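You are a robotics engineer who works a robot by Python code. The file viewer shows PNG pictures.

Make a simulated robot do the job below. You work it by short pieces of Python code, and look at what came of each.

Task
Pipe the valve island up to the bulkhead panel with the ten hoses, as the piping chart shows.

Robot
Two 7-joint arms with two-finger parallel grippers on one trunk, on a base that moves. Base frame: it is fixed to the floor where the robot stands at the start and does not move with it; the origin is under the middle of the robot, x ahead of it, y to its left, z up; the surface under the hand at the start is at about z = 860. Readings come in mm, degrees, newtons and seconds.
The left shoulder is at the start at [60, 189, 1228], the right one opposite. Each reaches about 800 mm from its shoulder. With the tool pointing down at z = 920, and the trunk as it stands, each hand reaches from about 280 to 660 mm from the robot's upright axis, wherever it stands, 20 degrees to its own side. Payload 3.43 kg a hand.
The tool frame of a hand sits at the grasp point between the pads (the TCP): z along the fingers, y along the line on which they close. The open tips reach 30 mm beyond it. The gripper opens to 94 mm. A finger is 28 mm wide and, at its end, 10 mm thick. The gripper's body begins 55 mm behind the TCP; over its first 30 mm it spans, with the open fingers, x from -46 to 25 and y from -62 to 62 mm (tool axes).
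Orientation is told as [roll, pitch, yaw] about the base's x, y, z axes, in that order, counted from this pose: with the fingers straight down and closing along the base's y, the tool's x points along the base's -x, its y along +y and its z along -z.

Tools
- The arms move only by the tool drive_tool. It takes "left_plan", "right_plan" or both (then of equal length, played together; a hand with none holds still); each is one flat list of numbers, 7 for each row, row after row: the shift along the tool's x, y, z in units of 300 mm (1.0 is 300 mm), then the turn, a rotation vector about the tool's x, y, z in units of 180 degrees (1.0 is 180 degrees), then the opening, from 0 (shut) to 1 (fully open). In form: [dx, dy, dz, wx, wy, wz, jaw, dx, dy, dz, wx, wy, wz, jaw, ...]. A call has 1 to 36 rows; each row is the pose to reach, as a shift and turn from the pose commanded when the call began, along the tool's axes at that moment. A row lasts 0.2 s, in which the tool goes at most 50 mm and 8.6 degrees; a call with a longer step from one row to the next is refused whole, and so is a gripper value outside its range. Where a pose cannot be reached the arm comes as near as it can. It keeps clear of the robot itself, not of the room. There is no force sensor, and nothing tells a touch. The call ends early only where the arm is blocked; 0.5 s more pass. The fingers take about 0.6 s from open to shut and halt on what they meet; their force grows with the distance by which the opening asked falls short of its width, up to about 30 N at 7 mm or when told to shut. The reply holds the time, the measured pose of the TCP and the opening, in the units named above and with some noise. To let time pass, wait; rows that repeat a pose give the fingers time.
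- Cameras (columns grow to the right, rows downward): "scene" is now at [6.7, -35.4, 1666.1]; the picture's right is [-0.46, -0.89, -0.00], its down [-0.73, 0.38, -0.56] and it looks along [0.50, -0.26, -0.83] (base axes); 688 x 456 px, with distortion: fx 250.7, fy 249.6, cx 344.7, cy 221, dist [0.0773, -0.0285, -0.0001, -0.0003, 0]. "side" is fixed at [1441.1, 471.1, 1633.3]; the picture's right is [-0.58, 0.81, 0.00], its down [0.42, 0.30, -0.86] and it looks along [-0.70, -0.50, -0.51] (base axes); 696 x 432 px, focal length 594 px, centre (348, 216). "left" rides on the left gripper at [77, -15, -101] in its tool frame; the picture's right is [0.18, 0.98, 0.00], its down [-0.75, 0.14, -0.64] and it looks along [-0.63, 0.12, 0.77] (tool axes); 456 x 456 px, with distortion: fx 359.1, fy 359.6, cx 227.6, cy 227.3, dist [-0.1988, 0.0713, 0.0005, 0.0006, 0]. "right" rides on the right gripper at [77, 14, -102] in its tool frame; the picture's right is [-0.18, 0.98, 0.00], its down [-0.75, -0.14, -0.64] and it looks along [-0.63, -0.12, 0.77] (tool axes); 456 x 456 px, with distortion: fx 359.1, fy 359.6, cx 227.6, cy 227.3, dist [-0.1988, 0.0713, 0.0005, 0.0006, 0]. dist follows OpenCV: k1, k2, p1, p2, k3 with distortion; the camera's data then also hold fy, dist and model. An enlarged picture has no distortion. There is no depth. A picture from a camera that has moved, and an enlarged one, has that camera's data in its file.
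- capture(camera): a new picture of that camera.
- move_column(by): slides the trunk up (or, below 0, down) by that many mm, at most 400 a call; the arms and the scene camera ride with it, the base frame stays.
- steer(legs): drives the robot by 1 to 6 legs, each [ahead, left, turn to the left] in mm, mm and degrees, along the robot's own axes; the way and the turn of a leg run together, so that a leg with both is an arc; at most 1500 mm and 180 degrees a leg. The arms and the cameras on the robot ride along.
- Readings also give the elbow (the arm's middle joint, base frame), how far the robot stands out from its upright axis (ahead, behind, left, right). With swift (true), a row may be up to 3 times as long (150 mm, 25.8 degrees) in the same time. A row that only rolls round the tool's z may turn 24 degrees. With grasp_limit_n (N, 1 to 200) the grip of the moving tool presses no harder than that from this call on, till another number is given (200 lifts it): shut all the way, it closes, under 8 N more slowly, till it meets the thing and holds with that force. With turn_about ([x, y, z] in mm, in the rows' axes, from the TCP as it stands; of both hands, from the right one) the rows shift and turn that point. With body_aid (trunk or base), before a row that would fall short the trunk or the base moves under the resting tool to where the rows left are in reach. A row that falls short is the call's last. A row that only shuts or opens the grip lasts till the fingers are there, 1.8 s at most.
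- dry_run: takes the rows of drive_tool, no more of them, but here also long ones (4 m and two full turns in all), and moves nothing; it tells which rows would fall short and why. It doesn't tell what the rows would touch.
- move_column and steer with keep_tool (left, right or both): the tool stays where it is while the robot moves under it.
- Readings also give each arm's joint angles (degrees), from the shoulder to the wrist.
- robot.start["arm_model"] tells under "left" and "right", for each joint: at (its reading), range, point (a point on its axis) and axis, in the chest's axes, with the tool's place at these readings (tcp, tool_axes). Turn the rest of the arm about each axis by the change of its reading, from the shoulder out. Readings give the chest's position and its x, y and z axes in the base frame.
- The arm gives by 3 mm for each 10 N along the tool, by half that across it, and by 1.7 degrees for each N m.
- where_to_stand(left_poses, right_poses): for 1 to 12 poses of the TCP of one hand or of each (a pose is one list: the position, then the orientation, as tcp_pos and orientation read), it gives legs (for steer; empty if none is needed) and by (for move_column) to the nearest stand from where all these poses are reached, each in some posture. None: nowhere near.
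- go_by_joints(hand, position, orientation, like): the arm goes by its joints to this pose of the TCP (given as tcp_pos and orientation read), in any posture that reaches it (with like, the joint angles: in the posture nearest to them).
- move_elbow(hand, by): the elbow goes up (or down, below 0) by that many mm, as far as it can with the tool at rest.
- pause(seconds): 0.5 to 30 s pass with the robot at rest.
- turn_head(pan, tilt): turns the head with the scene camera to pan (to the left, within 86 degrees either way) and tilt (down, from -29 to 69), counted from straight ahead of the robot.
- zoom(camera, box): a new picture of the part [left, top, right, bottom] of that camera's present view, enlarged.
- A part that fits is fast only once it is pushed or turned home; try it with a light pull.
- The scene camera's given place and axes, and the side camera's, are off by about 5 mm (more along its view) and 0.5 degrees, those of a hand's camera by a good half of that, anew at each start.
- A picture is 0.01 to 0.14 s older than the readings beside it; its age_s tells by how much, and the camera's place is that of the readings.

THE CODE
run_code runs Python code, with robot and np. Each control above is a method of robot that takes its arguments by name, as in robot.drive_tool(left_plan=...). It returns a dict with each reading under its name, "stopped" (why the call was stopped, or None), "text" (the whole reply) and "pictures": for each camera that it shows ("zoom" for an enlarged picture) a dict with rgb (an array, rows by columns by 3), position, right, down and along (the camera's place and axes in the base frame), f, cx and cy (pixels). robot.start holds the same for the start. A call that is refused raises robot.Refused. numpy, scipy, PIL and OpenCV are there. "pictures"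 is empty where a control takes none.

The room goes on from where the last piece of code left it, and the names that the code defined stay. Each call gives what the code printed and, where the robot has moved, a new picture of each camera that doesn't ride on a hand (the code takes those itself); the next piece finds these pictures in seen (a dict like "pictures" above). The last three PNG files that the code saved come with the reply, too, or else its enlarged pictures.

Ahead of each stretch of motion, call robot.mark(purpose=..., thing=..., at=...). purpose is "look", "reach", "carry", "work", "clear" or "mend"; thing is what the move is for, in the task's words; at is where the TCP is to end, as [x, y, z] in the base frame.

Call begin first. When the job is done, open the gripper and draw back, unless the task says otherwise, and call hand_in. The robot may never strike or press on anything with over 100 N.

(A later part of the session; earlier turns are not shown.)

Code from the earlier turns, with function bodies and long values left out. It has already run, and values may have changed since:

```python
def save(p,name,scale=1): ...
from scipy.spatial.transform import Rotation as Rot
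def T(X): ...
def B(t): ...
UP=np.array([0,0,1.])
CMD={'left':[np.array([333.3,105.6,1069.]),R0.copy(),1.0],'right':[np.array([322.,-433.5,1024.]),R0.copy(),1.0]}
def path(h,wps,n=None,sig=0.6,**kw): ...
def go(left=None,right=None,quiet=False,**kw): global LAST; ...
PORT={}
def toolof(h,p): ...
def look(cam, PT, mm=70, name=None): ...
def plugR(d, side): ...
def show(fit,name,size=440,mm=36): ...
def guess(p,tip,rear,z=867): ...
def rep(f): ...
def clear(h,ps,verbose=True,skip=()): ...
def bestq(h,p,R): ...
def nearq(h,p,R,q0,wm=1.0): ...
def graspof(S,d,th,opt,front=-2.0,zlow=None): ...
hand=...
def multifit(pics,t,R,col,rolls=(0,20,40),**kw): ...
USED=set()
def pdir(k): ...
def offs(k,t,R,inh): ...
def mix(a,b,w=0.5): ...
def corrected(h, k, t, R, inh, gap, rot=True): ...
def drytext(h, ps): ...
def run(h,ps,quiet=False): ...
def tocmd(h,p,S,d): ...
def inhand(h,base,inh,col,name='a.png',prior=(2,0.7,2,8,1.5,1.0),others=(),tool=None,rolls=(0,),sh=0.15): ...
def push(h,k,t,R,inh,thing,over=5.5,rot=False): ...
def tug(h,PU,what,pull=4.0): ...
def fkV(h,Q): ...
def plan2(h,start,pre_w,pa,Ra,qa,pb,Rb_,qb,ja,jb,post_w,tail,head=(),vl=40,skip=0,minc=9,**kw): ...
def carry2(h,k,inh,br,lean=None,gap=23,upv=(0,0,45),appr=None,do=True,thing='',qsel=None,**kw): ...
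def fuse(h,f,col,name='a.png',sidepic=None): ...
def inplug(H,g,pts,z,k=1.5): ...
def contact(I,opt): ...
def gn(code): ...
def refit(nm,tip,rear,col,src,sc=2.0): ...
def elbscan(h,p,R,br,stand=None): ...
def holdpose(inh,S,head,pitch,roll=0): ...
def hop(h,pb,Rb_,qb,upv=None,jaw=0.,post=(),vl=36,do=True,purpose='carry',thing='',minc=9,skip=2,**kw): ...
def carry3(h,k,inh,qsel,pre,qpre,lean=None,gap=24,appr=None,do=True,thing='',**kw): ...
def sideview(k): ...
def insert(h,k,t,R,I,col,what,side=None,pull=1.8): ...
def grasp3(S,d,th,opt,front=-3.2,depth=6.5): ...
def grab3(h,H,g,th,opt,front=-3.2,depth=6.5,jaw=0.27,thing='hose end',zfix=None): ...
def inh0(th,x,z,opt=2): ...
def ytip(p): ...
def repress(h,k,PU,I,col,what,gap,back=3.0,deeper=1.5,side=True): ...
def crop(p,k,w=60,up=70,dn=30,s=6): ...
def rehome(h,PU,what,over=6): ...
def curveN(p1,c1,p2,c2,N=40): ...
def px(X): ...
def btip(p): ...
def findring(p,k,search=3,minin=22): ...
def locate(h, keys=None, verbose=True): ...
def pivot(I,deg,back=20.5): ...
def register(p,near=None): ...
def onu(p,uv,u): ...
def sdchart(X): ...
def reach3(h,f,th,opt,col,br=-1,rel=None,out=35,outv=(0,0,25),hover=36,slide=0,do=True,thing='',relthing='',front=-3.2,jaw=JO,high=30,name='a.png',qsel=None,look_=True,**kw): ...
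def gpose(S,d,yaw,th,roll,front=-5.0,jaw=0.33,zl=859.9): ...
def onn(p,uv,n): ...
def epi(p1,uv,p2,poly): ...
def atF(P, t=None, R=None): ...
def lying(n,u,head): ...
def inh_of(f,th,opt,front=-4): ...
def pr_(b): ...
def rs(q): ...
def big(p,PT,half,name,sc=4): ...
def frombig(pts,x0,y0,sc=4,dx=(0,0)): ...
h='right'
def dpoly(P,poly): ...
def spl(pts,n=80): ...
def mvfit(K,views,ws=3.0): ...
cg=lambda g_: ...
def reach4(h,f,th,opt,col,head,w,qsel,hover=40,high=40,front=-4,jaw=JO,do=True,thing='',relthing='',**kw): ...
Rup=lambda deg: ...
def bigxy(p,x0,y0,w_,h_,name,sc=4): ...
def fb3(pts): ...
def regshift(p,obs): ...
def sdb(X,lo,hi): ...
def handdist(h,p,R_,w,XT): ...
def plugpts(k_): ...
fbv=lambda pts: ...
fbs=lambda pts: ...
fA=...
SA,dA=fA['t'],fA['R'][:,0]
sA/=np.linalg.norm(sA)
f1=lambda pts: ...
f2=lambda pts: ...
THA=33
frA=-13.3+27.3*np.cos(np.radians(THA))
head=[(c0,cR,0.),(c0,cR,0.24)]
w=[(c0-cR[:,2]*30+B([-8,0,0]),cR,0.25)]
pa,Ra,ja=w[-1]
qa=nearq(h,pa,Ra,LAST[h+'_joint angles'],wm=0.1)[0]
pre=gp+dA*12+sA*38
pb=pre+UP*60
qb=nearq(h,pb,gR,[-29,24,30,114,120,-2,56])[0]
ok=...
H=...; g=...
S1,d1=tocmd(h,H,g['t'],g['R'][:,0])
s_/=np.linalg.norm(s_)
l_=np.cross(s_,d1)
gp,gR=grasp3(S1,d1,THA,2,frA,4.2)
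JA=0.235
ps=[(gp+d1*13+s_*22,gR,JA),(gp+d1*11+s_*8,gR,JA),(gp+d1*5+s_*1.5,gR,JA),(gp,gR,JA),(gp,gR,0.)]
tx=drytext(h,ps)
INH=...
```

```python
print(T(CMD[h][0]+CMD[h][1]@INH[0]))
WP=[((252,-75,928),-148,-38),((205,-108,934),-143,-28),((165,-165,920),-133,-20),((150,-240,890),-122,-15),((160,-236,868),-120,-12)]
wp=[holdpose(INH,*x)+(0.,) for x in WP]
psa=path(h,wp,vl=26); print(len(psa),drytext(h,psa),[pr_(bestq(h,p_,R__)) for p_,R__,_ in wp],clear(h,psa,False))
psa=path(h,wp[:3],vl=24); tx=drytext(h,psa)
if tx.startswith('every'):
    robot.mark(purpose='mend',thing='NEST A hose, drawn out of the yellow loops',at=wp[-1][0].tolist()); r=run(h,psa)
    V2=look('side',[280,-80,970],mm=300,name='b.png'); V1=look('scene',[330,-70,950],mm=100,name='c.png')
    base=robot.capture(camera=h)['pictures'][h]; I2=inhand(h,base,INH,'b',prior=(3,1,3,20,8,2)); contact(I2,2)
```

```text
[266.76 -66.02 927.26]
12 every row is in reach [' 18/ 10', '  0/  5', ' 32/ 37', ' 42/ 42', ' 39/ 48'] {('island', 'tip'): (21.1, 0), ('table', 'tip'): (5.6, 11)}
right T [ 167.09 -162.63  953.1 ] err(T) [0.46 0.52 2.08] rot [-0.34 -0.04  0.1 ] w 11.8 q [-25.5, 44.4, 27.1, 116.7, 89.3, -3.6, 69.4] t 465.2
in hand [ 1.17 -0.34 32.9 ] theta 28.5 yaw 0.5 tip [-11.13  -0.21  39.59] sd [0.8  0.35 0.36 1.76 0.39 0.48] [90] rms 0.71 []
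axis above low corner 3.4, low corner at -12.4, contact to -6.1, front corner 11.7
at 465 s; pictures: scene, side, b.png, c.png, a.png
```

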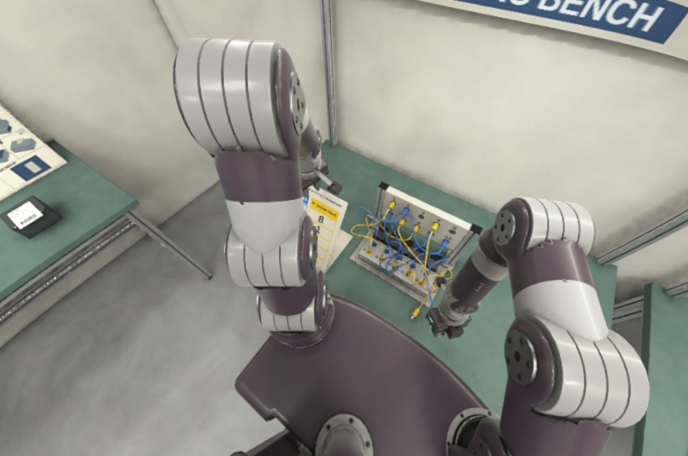

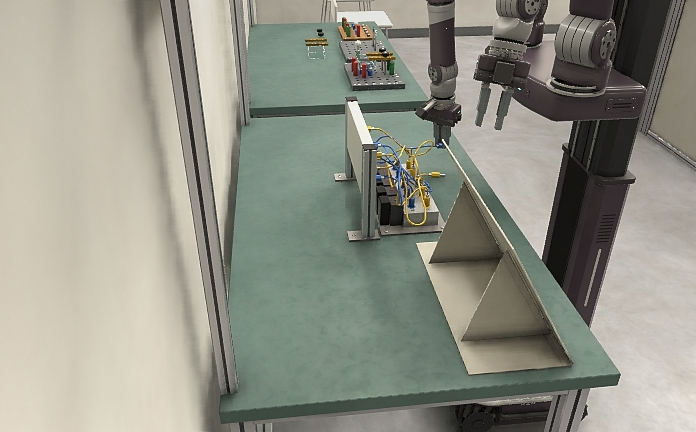

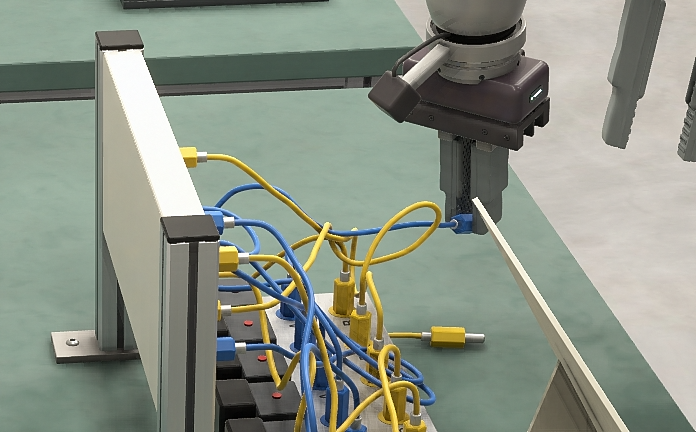

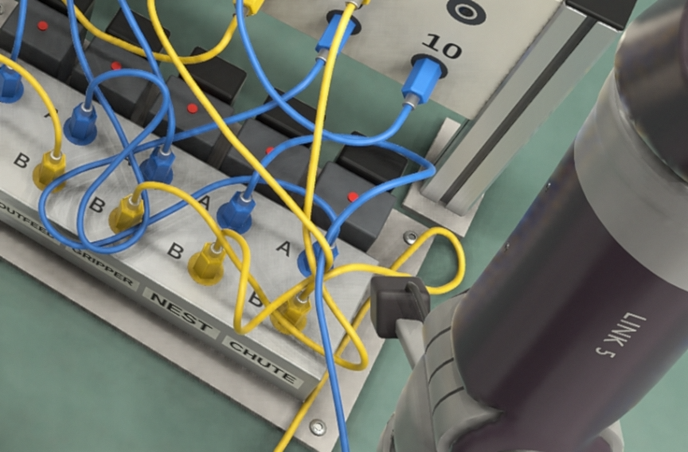

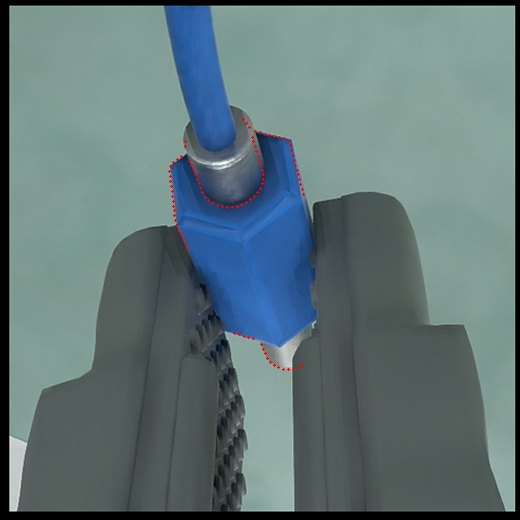

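```python
I=mix(INH,I2)
WP=[((148,-238,895),-123,-17),((156,-240,876),-120,-14),((160,-235,867.6),-120,-13)]
wp=[holdpose(I,*x)+(0.,) for x in WP]; wp[-1]=wp[-1]+(0.5,)
psa=path(h,wp,vl=26,sig=0.45); tx=drytext(h,psa); print(len(psa),tx,clear(h,psa,False))
if tx.startswith('every'):
    robot.mark(purpose='mend',thing='NEST A hose end, set on the table for a better grip',at=wp[-1][0].tolist()); r=run(h,psa)
    V2=look('side',[230,-140,930],mm=300,name='b.png'); V1=look('scene',[300,-90,930],mm=100,name='c.png')
    base=robot.capture(camera=h)['pictures'][h]; t_,R_=toolof(h,base); Sd=look('side',[160,-235,870])
    I2=inhand(h,base,I,'b',prior=(3,1,3,20,8,2),others=[Sd],tool=(t_,R_),sh=1.2); contact(I2,2); print(T(t_+R_@I2[0]),T(t_+R_@(I2[0]+14.6*I2[1][:,0])))
```

```text
7 every row is in reach {('table', 'tip'): (6.2, 6)}
right T [ 163.65 -227.87  899.2 ] err(T) [0.06 1.17 0.35] rot [ 0.01 -0.   -0.04] w 11.8 q [-16.6, 51.3, 36.1, 105.8, 79.9, -11.1, 58.0] t 467.1
in hand [ 1.27 -0.39 32.77] theta 28.6 yaw 0.4 tip [-11.02  -0.29  39.47] sd [0.68 0.31 0.31 1.47 0.29 0.35] [87, 65] rms 0.59 [[0.2, 0.4]]
axis above low corner 3.5, low corner at -12.2, contact to -5.8, front corner 11.8
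[ 161.05 -234.28  868.69] [ 153.86 -246.57  865.45]
at 467 s; pictures: scene, side, b.png, c.png, a.png
```

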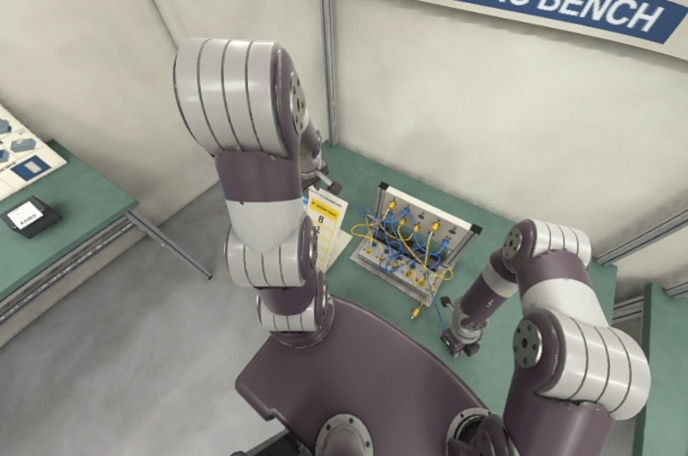

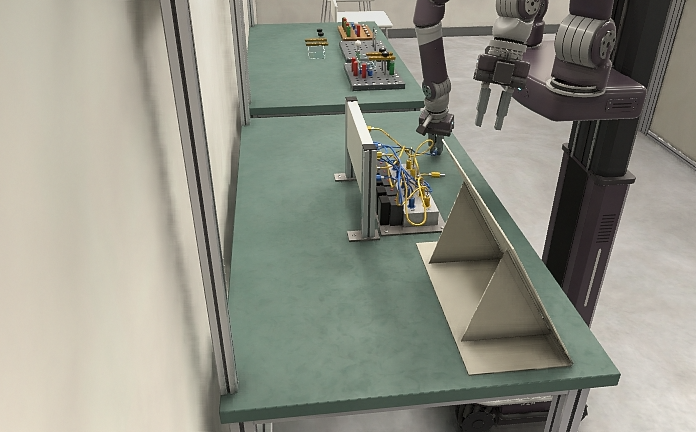

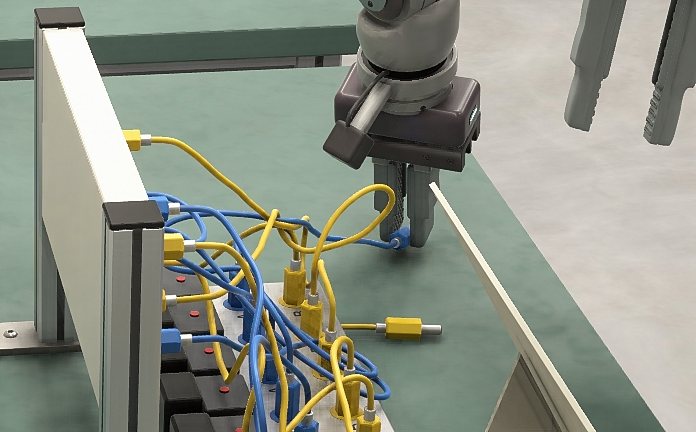

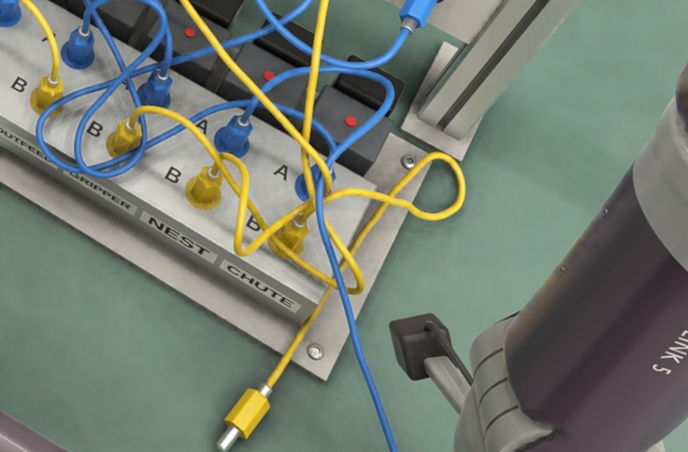

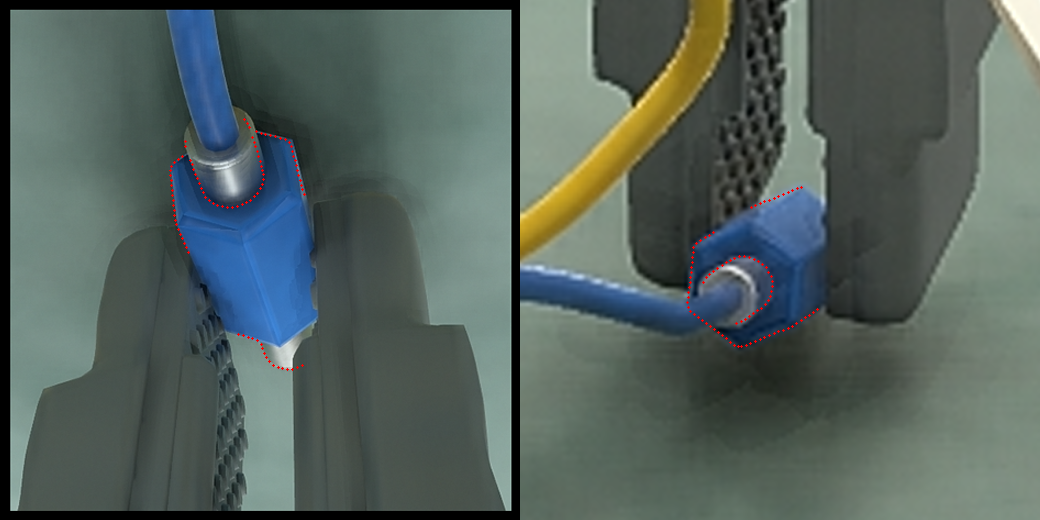

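```python
I=I2; p0,Rc,_=CMD[h]; d1=Rc@I[1][:,0]
robot.mark(purpose='mend',thing='regrip of the NEST A hose end',at=(p0-d1*15).tolist())
go(right=[(p0-UP*1.2,Rc,0.),(p0-UP*1.2,Rc,0.26)])
fA2=dict(t=t_+R_@I[0]-UP*2,R=R_@I[1])
H,g=fuse(h,fA2,'b')
t_,R_=toolof(h,H['raw']); Ix=(R_.T@(g['t']-t_),R_.T@g['R']); print(Ix[0],np.degrees(np.arcsin(Ix[1][2,0])),np.degrees(Ix[1][1,0])); contact(Ix,2)
```

```text
right T [ 162.91 -228.82  900.1 ] err(T) [-0.68  0.23  2.45] rot [-0.07  0.05 -0.04] w 24.7 q [-16.6, 51.5, 36.2, 105.6, 79.8, -11.1, 58.0] t 467.8
shoulder T [ 164.24 -234.52  868.28] head -123.8 pitch -11.7 roll 25.5 sd [1.39 3.09 1.29 8.63 2.78 6.06] sh [[-0.0, 0.0], [-0.0, -0.0]] [6, 8] rms 0.52
[ 2.74  3.46 31.07] 27.434072339652115 -3.0031078273460494
axis above low corner 4.0, low corner at -10.0, contact to -2.3, front corner 14.3
at 468 s; pictures: scene, side, a.png
```

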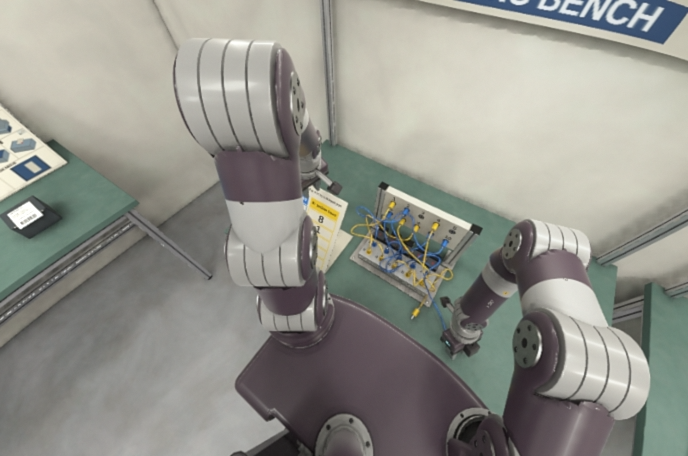

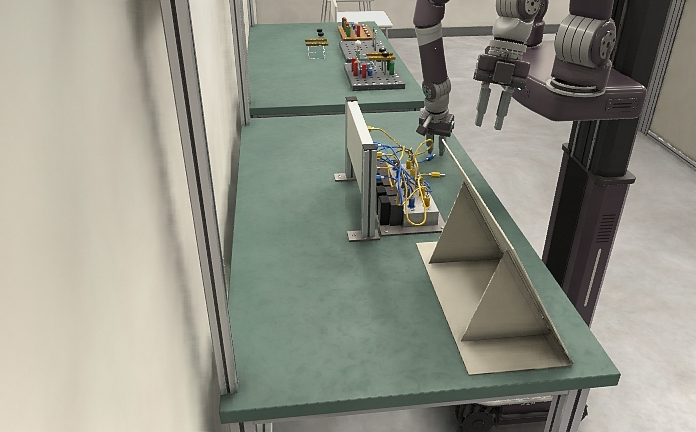

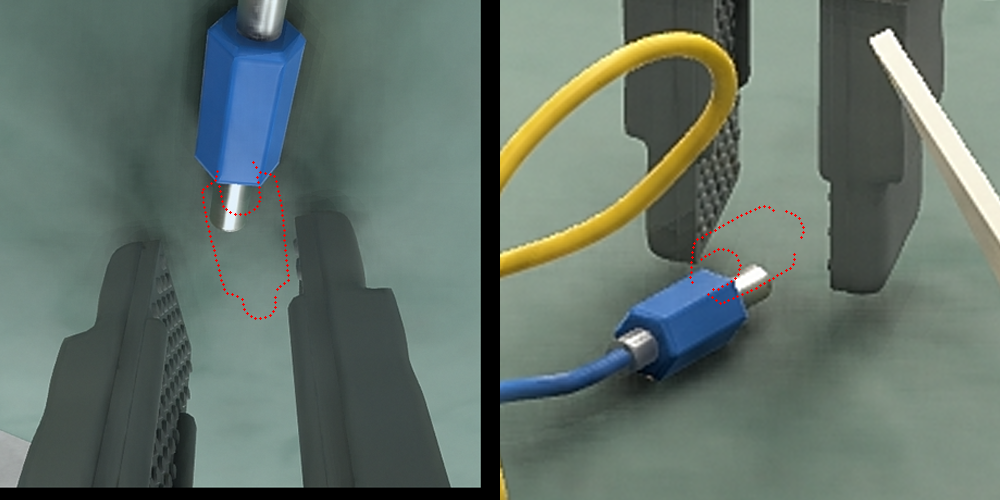

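```python
H=hand(h,look(h,[180,-200,866],80,name='b.png')); D=dict(look('side',[180,-200,866])); D['hand']=H['hand']
save(D,'c.png')
```

```text
at 468 s; pictures: b.png, c.png
```

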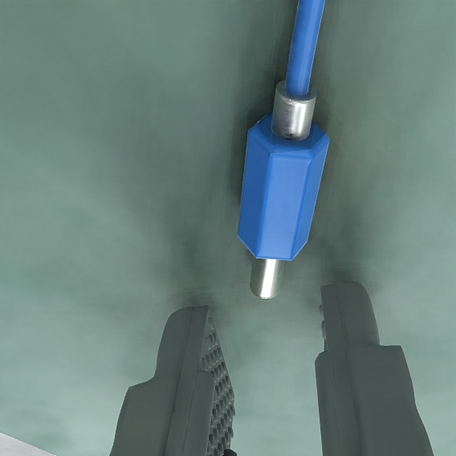

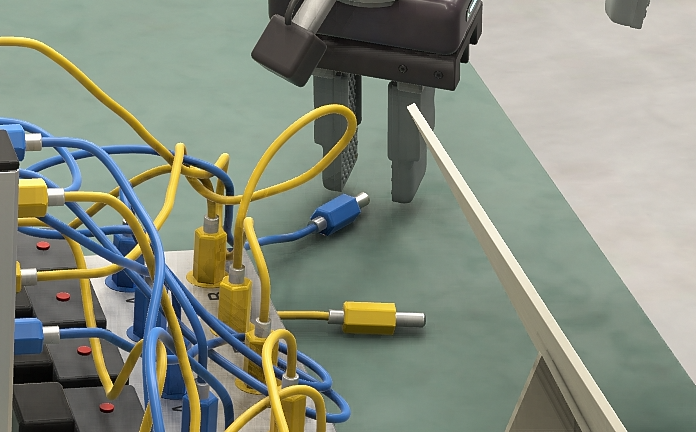

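```python
t_,R_=guess(H,(263,295),(297,92),z=866)
g=multifit([H,D],t_,R_,'b',prior=(5,5,1.0,30,4,10),shift=[0,1.0],rngs=(5,3,2,1.2,.7,.5)); rep(g); show(g,'a.png',500,40)
S1,d1=tocmd(h,H,g['t'],g['R'][:,0]); TH3=21
gp,gR=graspof(S1,d1,TH3,2,front=-3.2,zlow=859.9); dh=d1*[1,1,0]; dh/=np.linalg.norm(dh)
Rm=Rot.from_rotvec(Rot.from_matrix(gR@CMD[h][1].T).as_rotvec()*0.55).as_matrix()@CMD[h][1]
w=[((CMD[h][0]+gp)/2+UP*15,Rm,0.28),(gp+UP*15,gR,0.28,0.8),(gp,gR,0.28,0.55)]
ps=path(h,w,vl=22,sig=0.35)+[(gp,gR,0.)]
print(len(ps),drytext(h,ps),clear(h,ps,False),[T(p_).round().tolist() for p_,_,_ in ps]); print(T(gp+gR@[84,16,-111]))
```

```text
shoulder T [ 178.09 -213.49  864.98] head -138.5 pitch -1.2 roll 59.3 sd [0.31 0.22 0.35 1.93 0.35 0.28] sh [[0.0, 0.0], [0.4, 0.7]] [187, 112] rms 0.61
7 every row is in reach {('table', 'tip'): (-0.1, 6)} [[168.0, -225.0, 901.0], [178.0, -215.0, 908.0], [189.0, -205.0, 909.0], [197.0, -198.0, 904.0], [197.0, -197.0, 896.0], [197.0, -197.0, 893.0], [197.0, -197.0, 893.0]]
[ 296.53 -130.64  966.34]
at 468 s; pictures: scene, side, a.png
```

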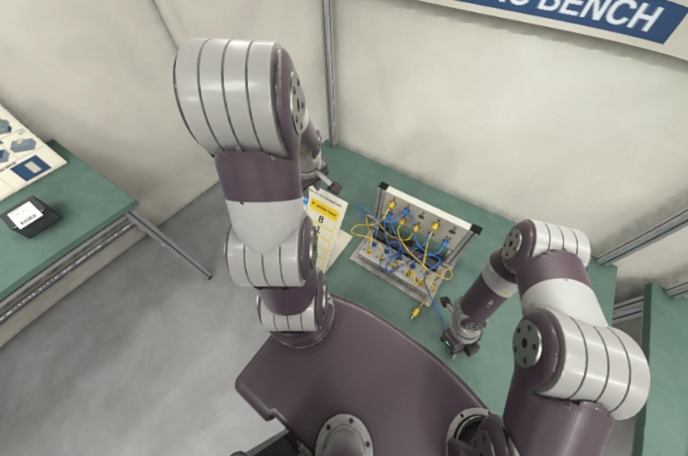

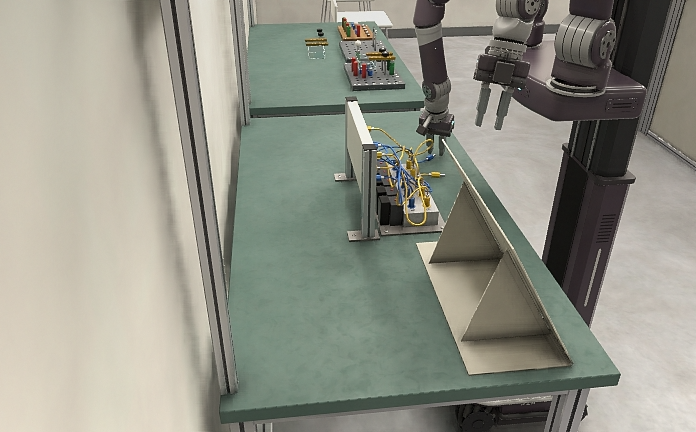

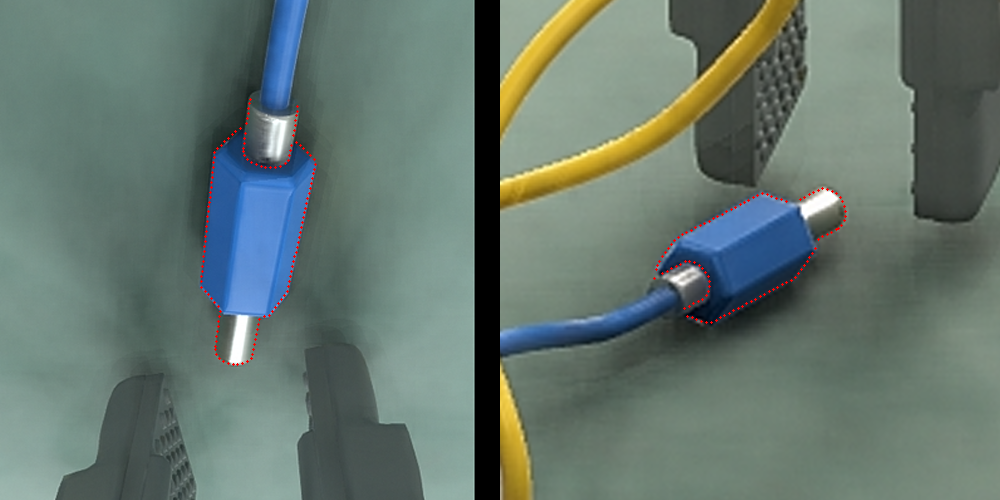

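```python
robot.mark(purpose='reach',thing='free end of the NEST A hose',at=gp.tolist()); r=run(h,ps)
S2=S1.copy(); S2[2]=866.3; I0=(gR.T@(S2-gp),gR.T@plugR(dh,np.cross(UP,dh))); print(I0[0])
base=robot.capture(camera=h)['pictures'][h]; t_,R_=toolof(h,base); Sd=look('side',T(S2))
INH=inhand(h,base,I0,'b',rolls=(0,10,20,30,40,50),prior=(2,1,2,20,3,2),others=[Sd],tool=(t_,R_),sh=1.2); contact(INH,2)
V1=look('scene',[310,-50,950],mm=100); bigxy(V1,160,60,380,320,'b.png',3)
V2=look('side',[320,-20,980],mm=100); bigxy(V2,140,50,380,320,'c.png',3)
```

```text
right T [ 199.11 -196.78  893.4 ] err(T) [1.63 0.31 0.58] rot [-0.34 -0.04  0.24] w 13.6 q [-19.4, 77.2, -8.3, 116.5, 149.0, -16.3, 8.4] t 469.9
[-15.37   0.    34.31]
in hand [-14.93  -0.12  35.34] theta 21.8 yaw -0.2 tip [-27.93  -0.16  40.55] sd [0.8  0.15 0.52 2.5  0.52 0.3 ] [67, 20] rms 0.73 [[0.4, -0.2]]
axis above low corner 5.7, low corner at -28.6, contact to -14.3, front corner -3.1
at 470 s; pictures: scene, side, a.png, b.png, c.png
```

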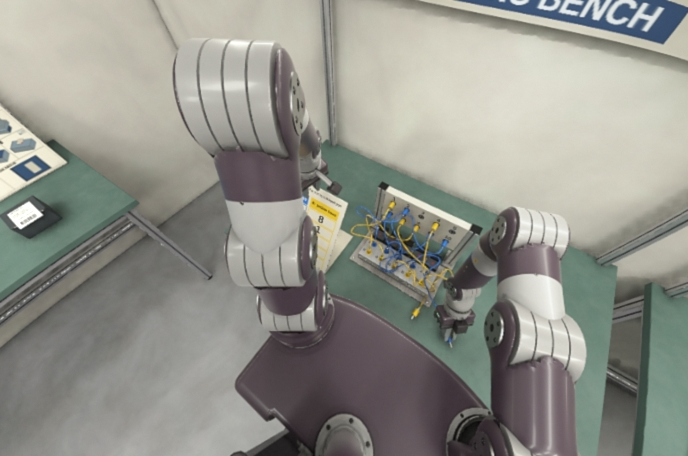

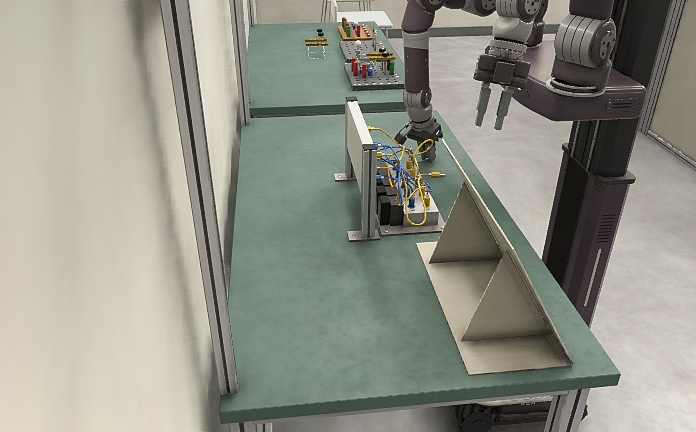

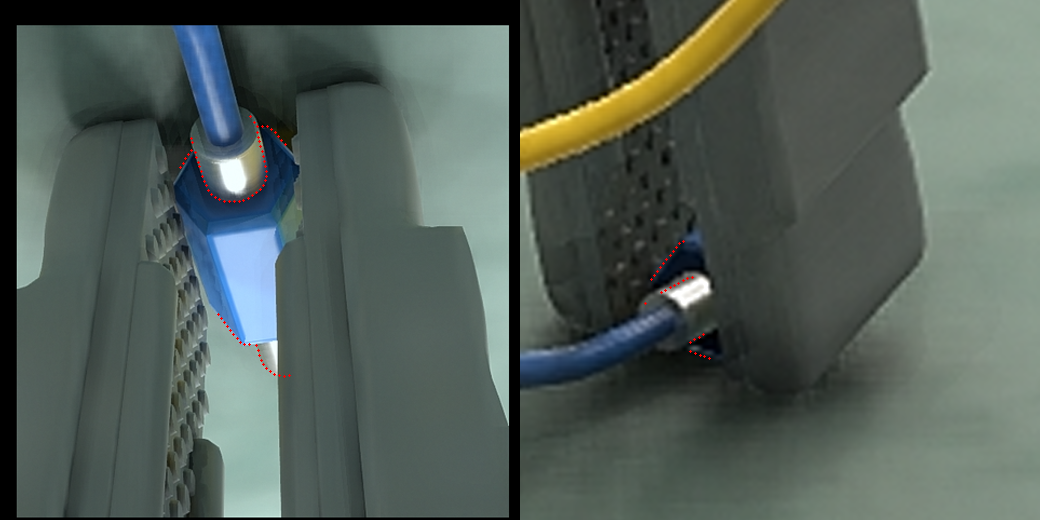

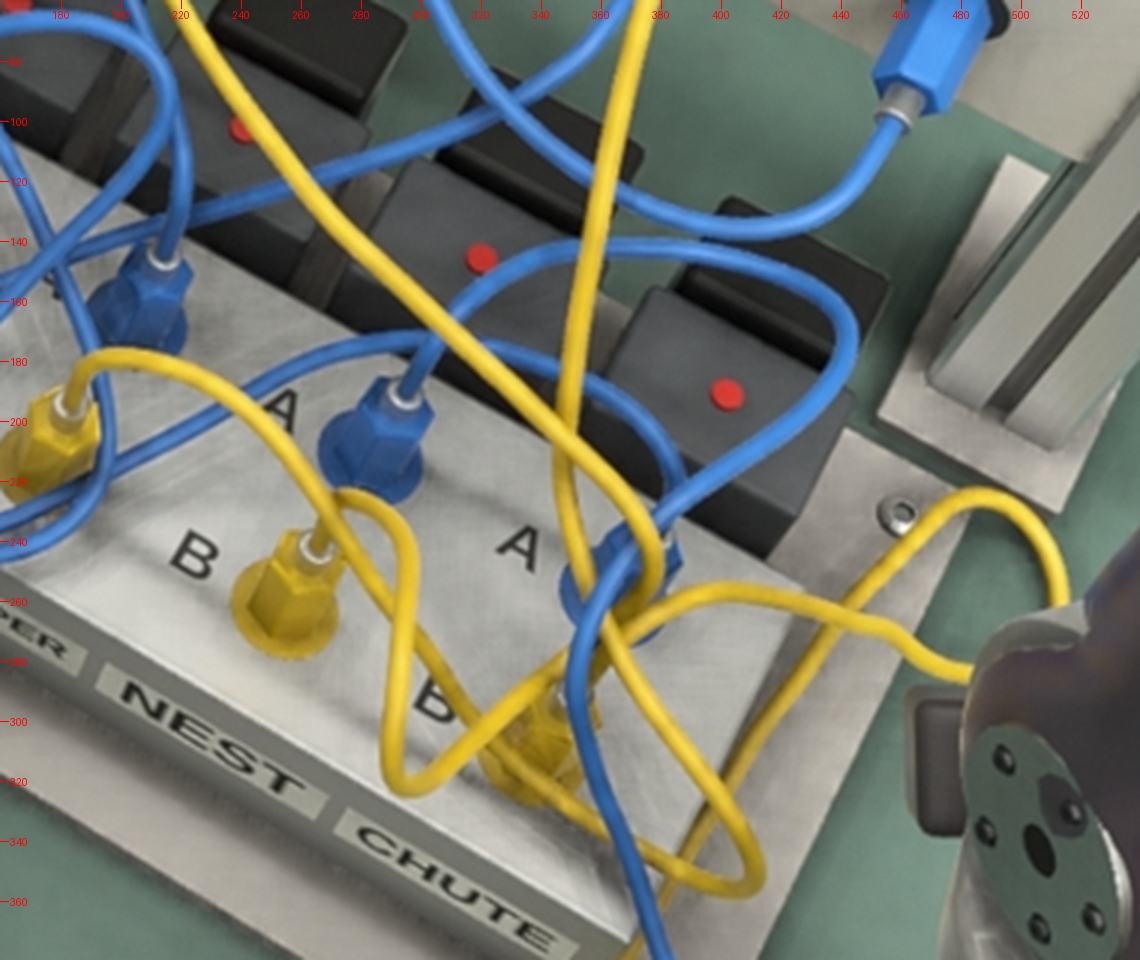

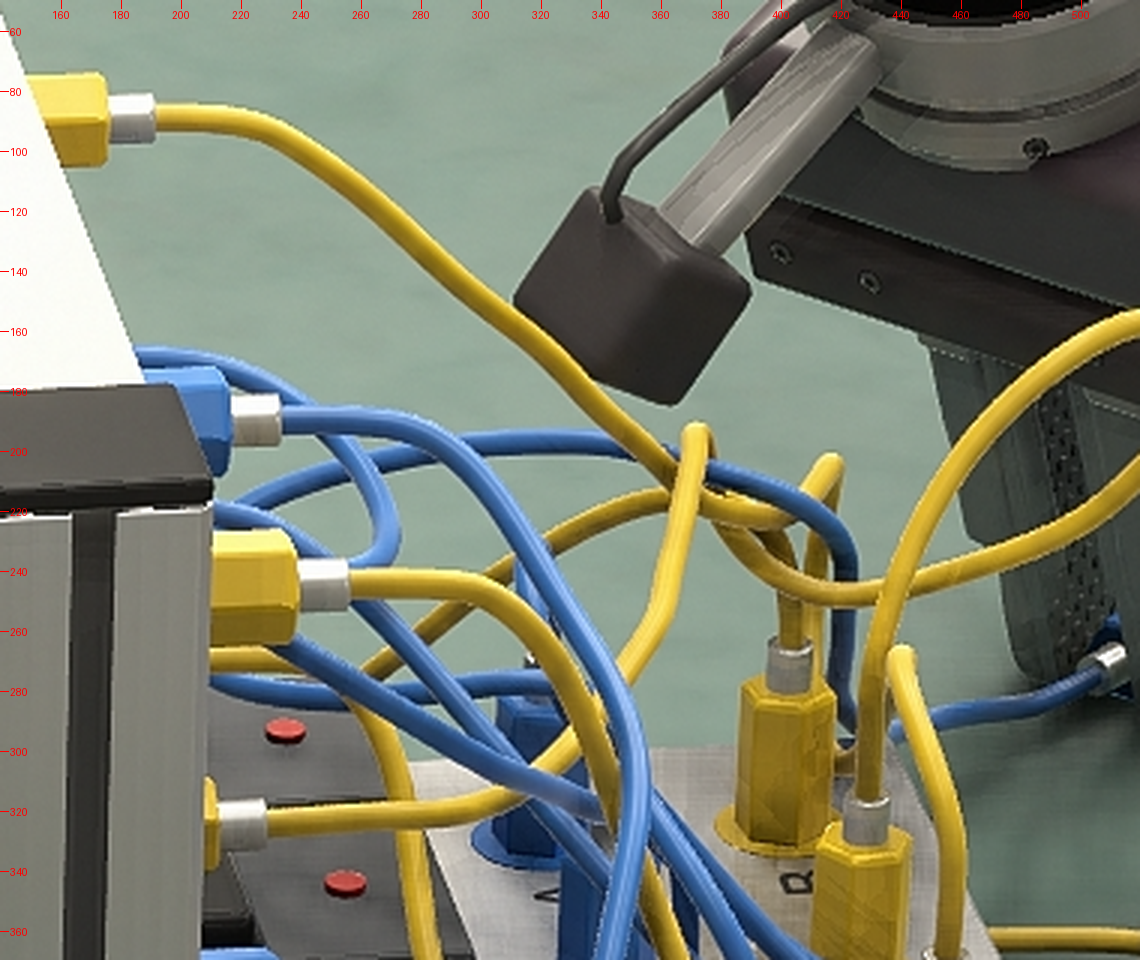

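```python
k=3; a=pdir(k)
for qs in ([-37,40,20,78,-27,30,57],[-37,42,18,80,150,-30,-120]):
    res=carry2(h,3,INH,+1,lean=0,gap=21,upv=(-15,-15,70),appr=[(-40,-8,18),(-14,0,1)],do=False,qsel=qs,via=[(0.3,(195,-175,1060),(0.08,0.04,0.1)),(0.65,(245,-50,1105),(0.06,0.03,0.1))],tether=((292,-50,968),215))
    ps,ok,Q=res; print(ok); print(np.round(Q[::6]).tolist()); print([round(float(np.linalg.norm(T(p_+R__@(INH[0]-31*INH[1][:,0]))-[292,-50,968]))) for p_,R__,_ in ps])
```

```text
to [(28, [-40, 38, 29, 73, -32, 26, 66]), (18, [-40, 43, 18, 81, 146, -25, -112])]
  cost 298 {} limits 14.0
 qa [-17.  57.   5. 122. 150. -17.   6.] qb [-42.  31.  29.  84. -38.  24.  74.] 27 {('panel', 'tip'): (23.3, 24)} 
  every row is in reach
[[196.0, -199.0, 902.0], [188.0, -206.0, 974.0], [200.0, -179.0, 1013.0], [212.0, -148.0, 1042.0], [233.0, -111.0, 1064.0], [261.0, -67.0, 1083.0], [293.0, -26.0, 1093.0], [324.0, 13.0, 1094.0], [366.0, 38.0, 1078.0]]
True
[[-17.0, 57.0, 5.0, 122.0, 150.0, -17.0, 6.0], [-24.0, 42.0, 10.0, 129.0, 113.0, -11.0, 20.0], [-27.0, 31.0, 14.0, 130.0, 72.0, -5.0, 35.0], [-29.0, 26.0, 18.0, 121.0, 28.0, 3.0, 53.0], [-35.0, 26.0, 23.0, 104.0, -9.0, 14.0, 68.0], [-42.0, 31.0, 29.0, 84.0, -38.0, 24.0, 74.0]]
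[197, 193, 191, 183, 172, 161, 151, 143, 134, 126, 119, 111, 105, 101, 98, 98, 100, 102, 105, 109, 114, 122, 130, 135, 139, 144, 145]
to [(28, [-40, 38, 29, 73, -32, 26, 66]), (18, [-40, 43, 18, 81, 146, -25, -112])]
  cost 235 {} limits 14.0
 qa [-17.  57.   5. 122. 150. -17.   6.] qb [ -42.   36.   18.   91.  139.  -22. -102.] 25 {('panel', 'tip'): (23.3, 22)} 
  every row is in reach
[[196.0, -199.0, 902.0], [186.0, -205.0, 975.0], [200.0, -176.0, 1018.0], [219.0, -138.0, 1053.0], [246.0, -94.0, 1078.0], [276.0, -50.0, 1092.0], [310.0, -4.0, 1095.0], [348.0, 34.0, 1087.0], [377.0, 39.0, 1076.0]]
True
[[-17.0, 57.0, 5.0, 122.0, 150.0, -17.0, 6.0], [-27.0, 45.0, 7.0, 124.0, 145.0, -23.0, -9.0], [-35.0, 37.0, 9.0, 120.0, 144.0, -27.0, -30.0], [-40.0, 33.0, 12.0, 113.0, 142.0, -29.0, -52.0], [-42.0, 33.0, 15.0, 103.0, 139.0, -27.0, -75.0], [-42.0, 36.0, 18.0, 91.0, 139.0, -22.0, -102.0]]
[197, 193, 191, 184, 173, 163, 153, 143, 133, 125, 116, 109, 104, 101, 99, 99, 101, 106, 112, 120, 130, 134, 139, 144, 145]
at 470 s; pictures: scene, side
```

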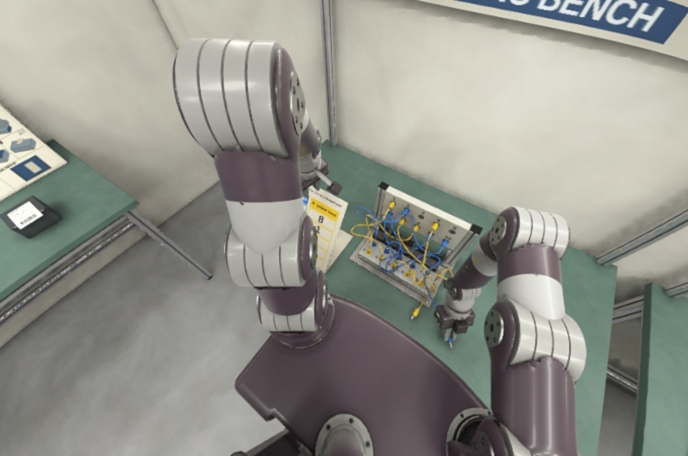

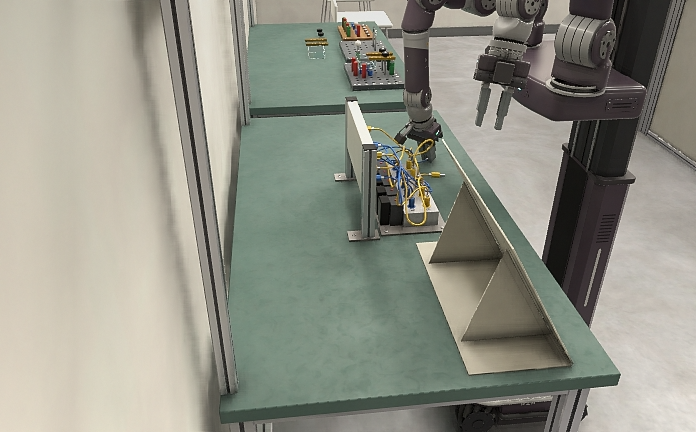

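```python
res=carry2(h,3,INH,+1,lean=0,gap=22,upv=(-15,-15,70),appr=[(-40,-8,18),(-14,0,1)],do=False,qsel=[-37,40,20,78,-27,30,57],via=[(0.3,(195,-175,1065),(0.08,0.04,0.1)),(0.65,(245,-50,1110),(0.06,0.03,0.1))],tether=((292,-50,968),215),minc=8)
ps,ok,Q=res
if ok:
    robot.mark(purpose='carry',thing='NEST A hose to bulkhead port 3',at=ps[-1][0].tolist()); r=run(h,ps)
    t,R,base=locate(h); Sd=look('side',PORT[3]+[-25,0,0],70)
    I=inhand(h,base,INH,'b',others=[Sd],tool=(t,R),prior=(2,0.7,2,12,4,1.5),sh=0.6); offs(3,t,R,I); contact(I,2)
    V2=look('side',[330,0,1000],mm=260,name='b.png'); save(base,'c.png')
```

```text
to [(28, [-40, 38, 29, 73, -32, 26, 66]), (18, [-40, 43, 19, 80, 146, -25, -111])]
  cost 300 {} limits 14.0
 qa [-17.  57.   5. 122. 150. -17.   6.] qb [-42.  30.  30.  84. -38.  24.  75.] 27 {('panel', 'tip'): (24.3, 24)} 
  every row is in reach
[[196.0, -199.0, 902.0], [188.0, -206.0, 974.0], [200.0, -180.0, 1014.0], [212.0, -149.0, 1044.0], [233.0, -112.0, 1067.0], [260.0, -68.0, 1086.0], [291.0, -27.0, 1095.0], [323.0, 12.0, 1095.0], [365.0, 38.0, 1078.0]]
right T [ 376.18   40.49 1076.3 ] err(T) [-0.07  1.9   0.2 ] rot [-0.12  0.05  0.03] w 13.6 q [-40.0, 59.6, -15.3, 100.4, -38.1, 22.5, 72.8] t 475.7
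ports [(5, 1.0)] rings [(1, 67, 0.04), (6, 50, 0.06), (2, 85, 0.03), (7, 90, 0.05), (3, 43, 0.05), (8, 41, 0.06), (4, 44, 0.05), (9, 86, 0.05), (10, 58, 0.07)] corr T [ 0.28 -0.28  0.1 ] [ 0.05  0.09 -0.02]
in hand [-15.05  -0.4   35.79] theta 21.6 yaw -0.4 tip [-28.06  -0.5   40.94] sd [0.47 0.11 0.33 3.26 0.45 0.25] [60, 79] rms 0.67 [[-0.2, -0.1]]
tip - port (T) [-8.12  0.92 -0.59] gap of shoulder 22.22 tilt [-0.   -0.27  0.12]
axis above low corner 5.2, low corner at -28.9, contact to -15.7, front corner -3.4
at 476 s; pictures: scene, side, a.png, b.png, c.png
```

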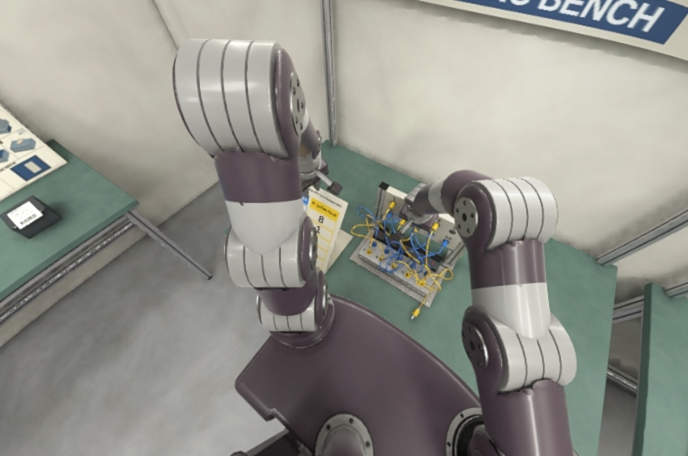

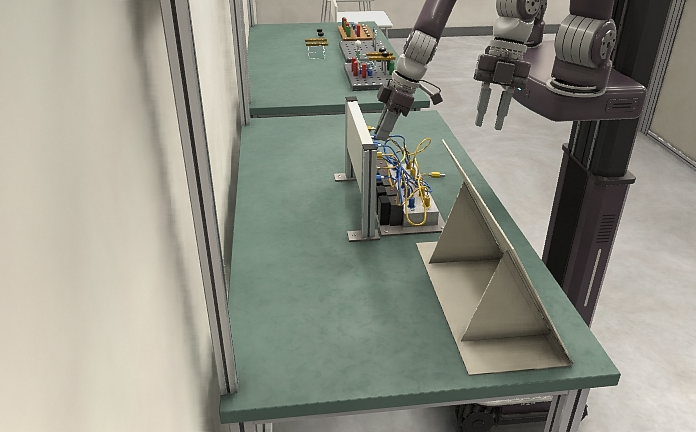

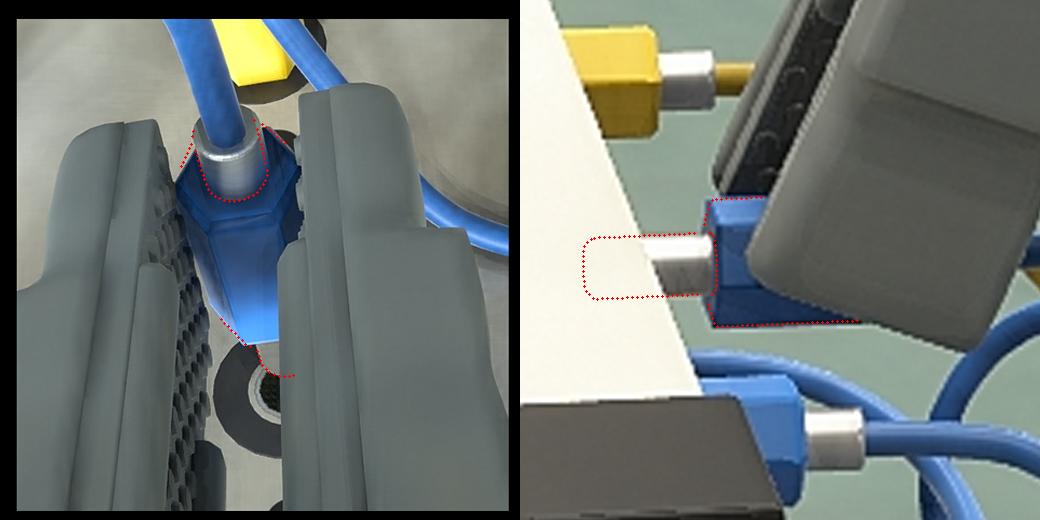

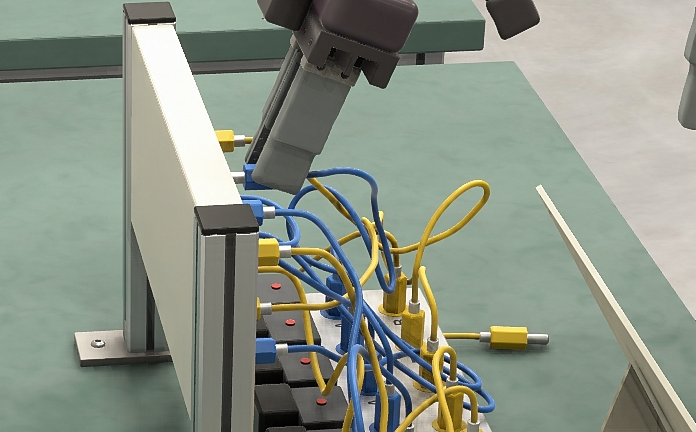

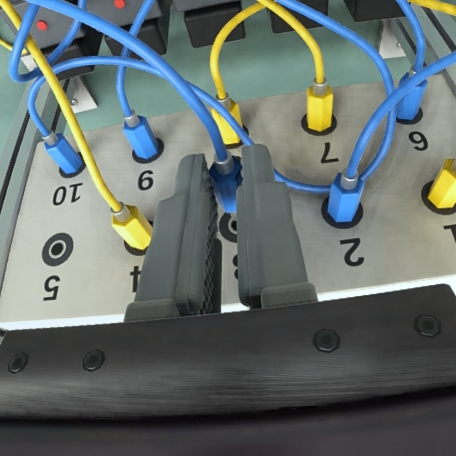

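```python
def finish(h,k,t,R,I,col,what):
    a=pdir(k); cp,cR=corrected(h,k,t,R,I,16.5)
    robot.mark(purpose='carry',thing=what,at=cp.tolist()); go(quiet=True,**{h:path(h,[(cp,cR,0.)],vl=10,sig=0.35)})
    t,R,base=locate(h); I2=inhand(h,base,I,col,prior=(0.3,0.4,0.3,8,1.5,0.8),name='b.png'); offs(k,t,R,I2); offs(k,t,R,I)
    e=t+R@(I[0]+14.1*I[1][:,0])-B(PORT[k]); dv=np.linalg.norm(I2[0]+14*I2[1][:,0]-I[0]-14*I[1][:,0])
    if np.linalg.norm(e-a*(e@a))>2.0 or dv>0.9: print('CHECK',dv); return dict(fail=1,t=t,R=R,I=I)
    I=mix(I,I2); PU=push(h,k,t,R,I,'push '+what,over=6)
    if PU is None: return dict(fail='entry',t=t,R=R,I=I)
    USED.add(k); t,R,base=locate(h); I3=inhand(h,base,I,col,prior=(0.8,0.5,0.8,8,1.5,1.0),name='a.png')
    gap=-(t+R@I3[0]-B(PORT[k]))@a; gap0=-(t+R@I[0]-B(PORT[k]))@a; print('GAP',gap,gap0); contact(I3,2)
    PU.update(t=t,R=R,I=I,gap=gap,gap0=gap0)
    if gap0<=0.4 and gap<=0.8: PU=tug(h,PU,what,1.6)
    return PU
PU=finish(h,3,t,R,I,'b','NEST A hose into port 3')
V1=look('scene',[290,-80,910],mm=100,name='c.png')
```

```text
ports [(5, 1.0)] rings [(1, 62, 0.04), (6, 53, 0.06), (2, 85, 0.03), (7, 89, 0.05), (3, 36, 0.05), (8, 44, 0.06), (4, 54, 0.04), (9, 86, 0.06), (10, 65, 0.07)] corr T [0.08 0.77 0.31] [0.   0.02 0.03]
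in hand [-15.17  -0.42  35.7 ] theta 21.1 yaw -0.5 tip [-28.23  -0.53  40.73] sd [0.26 0.13 0.22 3.34 0.51 0.29] [56] rms 0.73 []
tip - port (T) [-1.45 -0.75  1.24] gap of shoulder 15.55 tilt [-0.    0.16  0.62]
tip - port (T) [-1.53 -0.72  0.97] gap of shoulder 15.63 tilt [-0.    0.19  0.07]
halfway lag 2.5
home lag 6.1 w 13.6
ports [(5, 1.0)] rings [(6, 71, 0.07), (2, 86, 0.09), (7, 90, 0.06), (3, 28, 0.93), (8, 34, 0.07), (4, 86, 0.1), (9, 87, 0.06), (10, 54, 0.08)] corr T [0.   0.74 0.44] [ 0.04 -0.04  0.02]
in hand [-15.41  -0.38  35.66] theta 20.6 yaw -0.4 tip [-28.52  -0.47  40.58] sd [0.59 0.17 0.41 2.65 0.7  0.41] [55] rms 0.72 []
GAP -0.31328973125467213 -0.061792695617312605
axis above low corner 4.9, low corner at -29.2, contact to -16.1, front corner -3.6
pull: moved out -0.04 lag 1.2
at 480 s; pictures: scene, side, b.png, a.png, c.png
```

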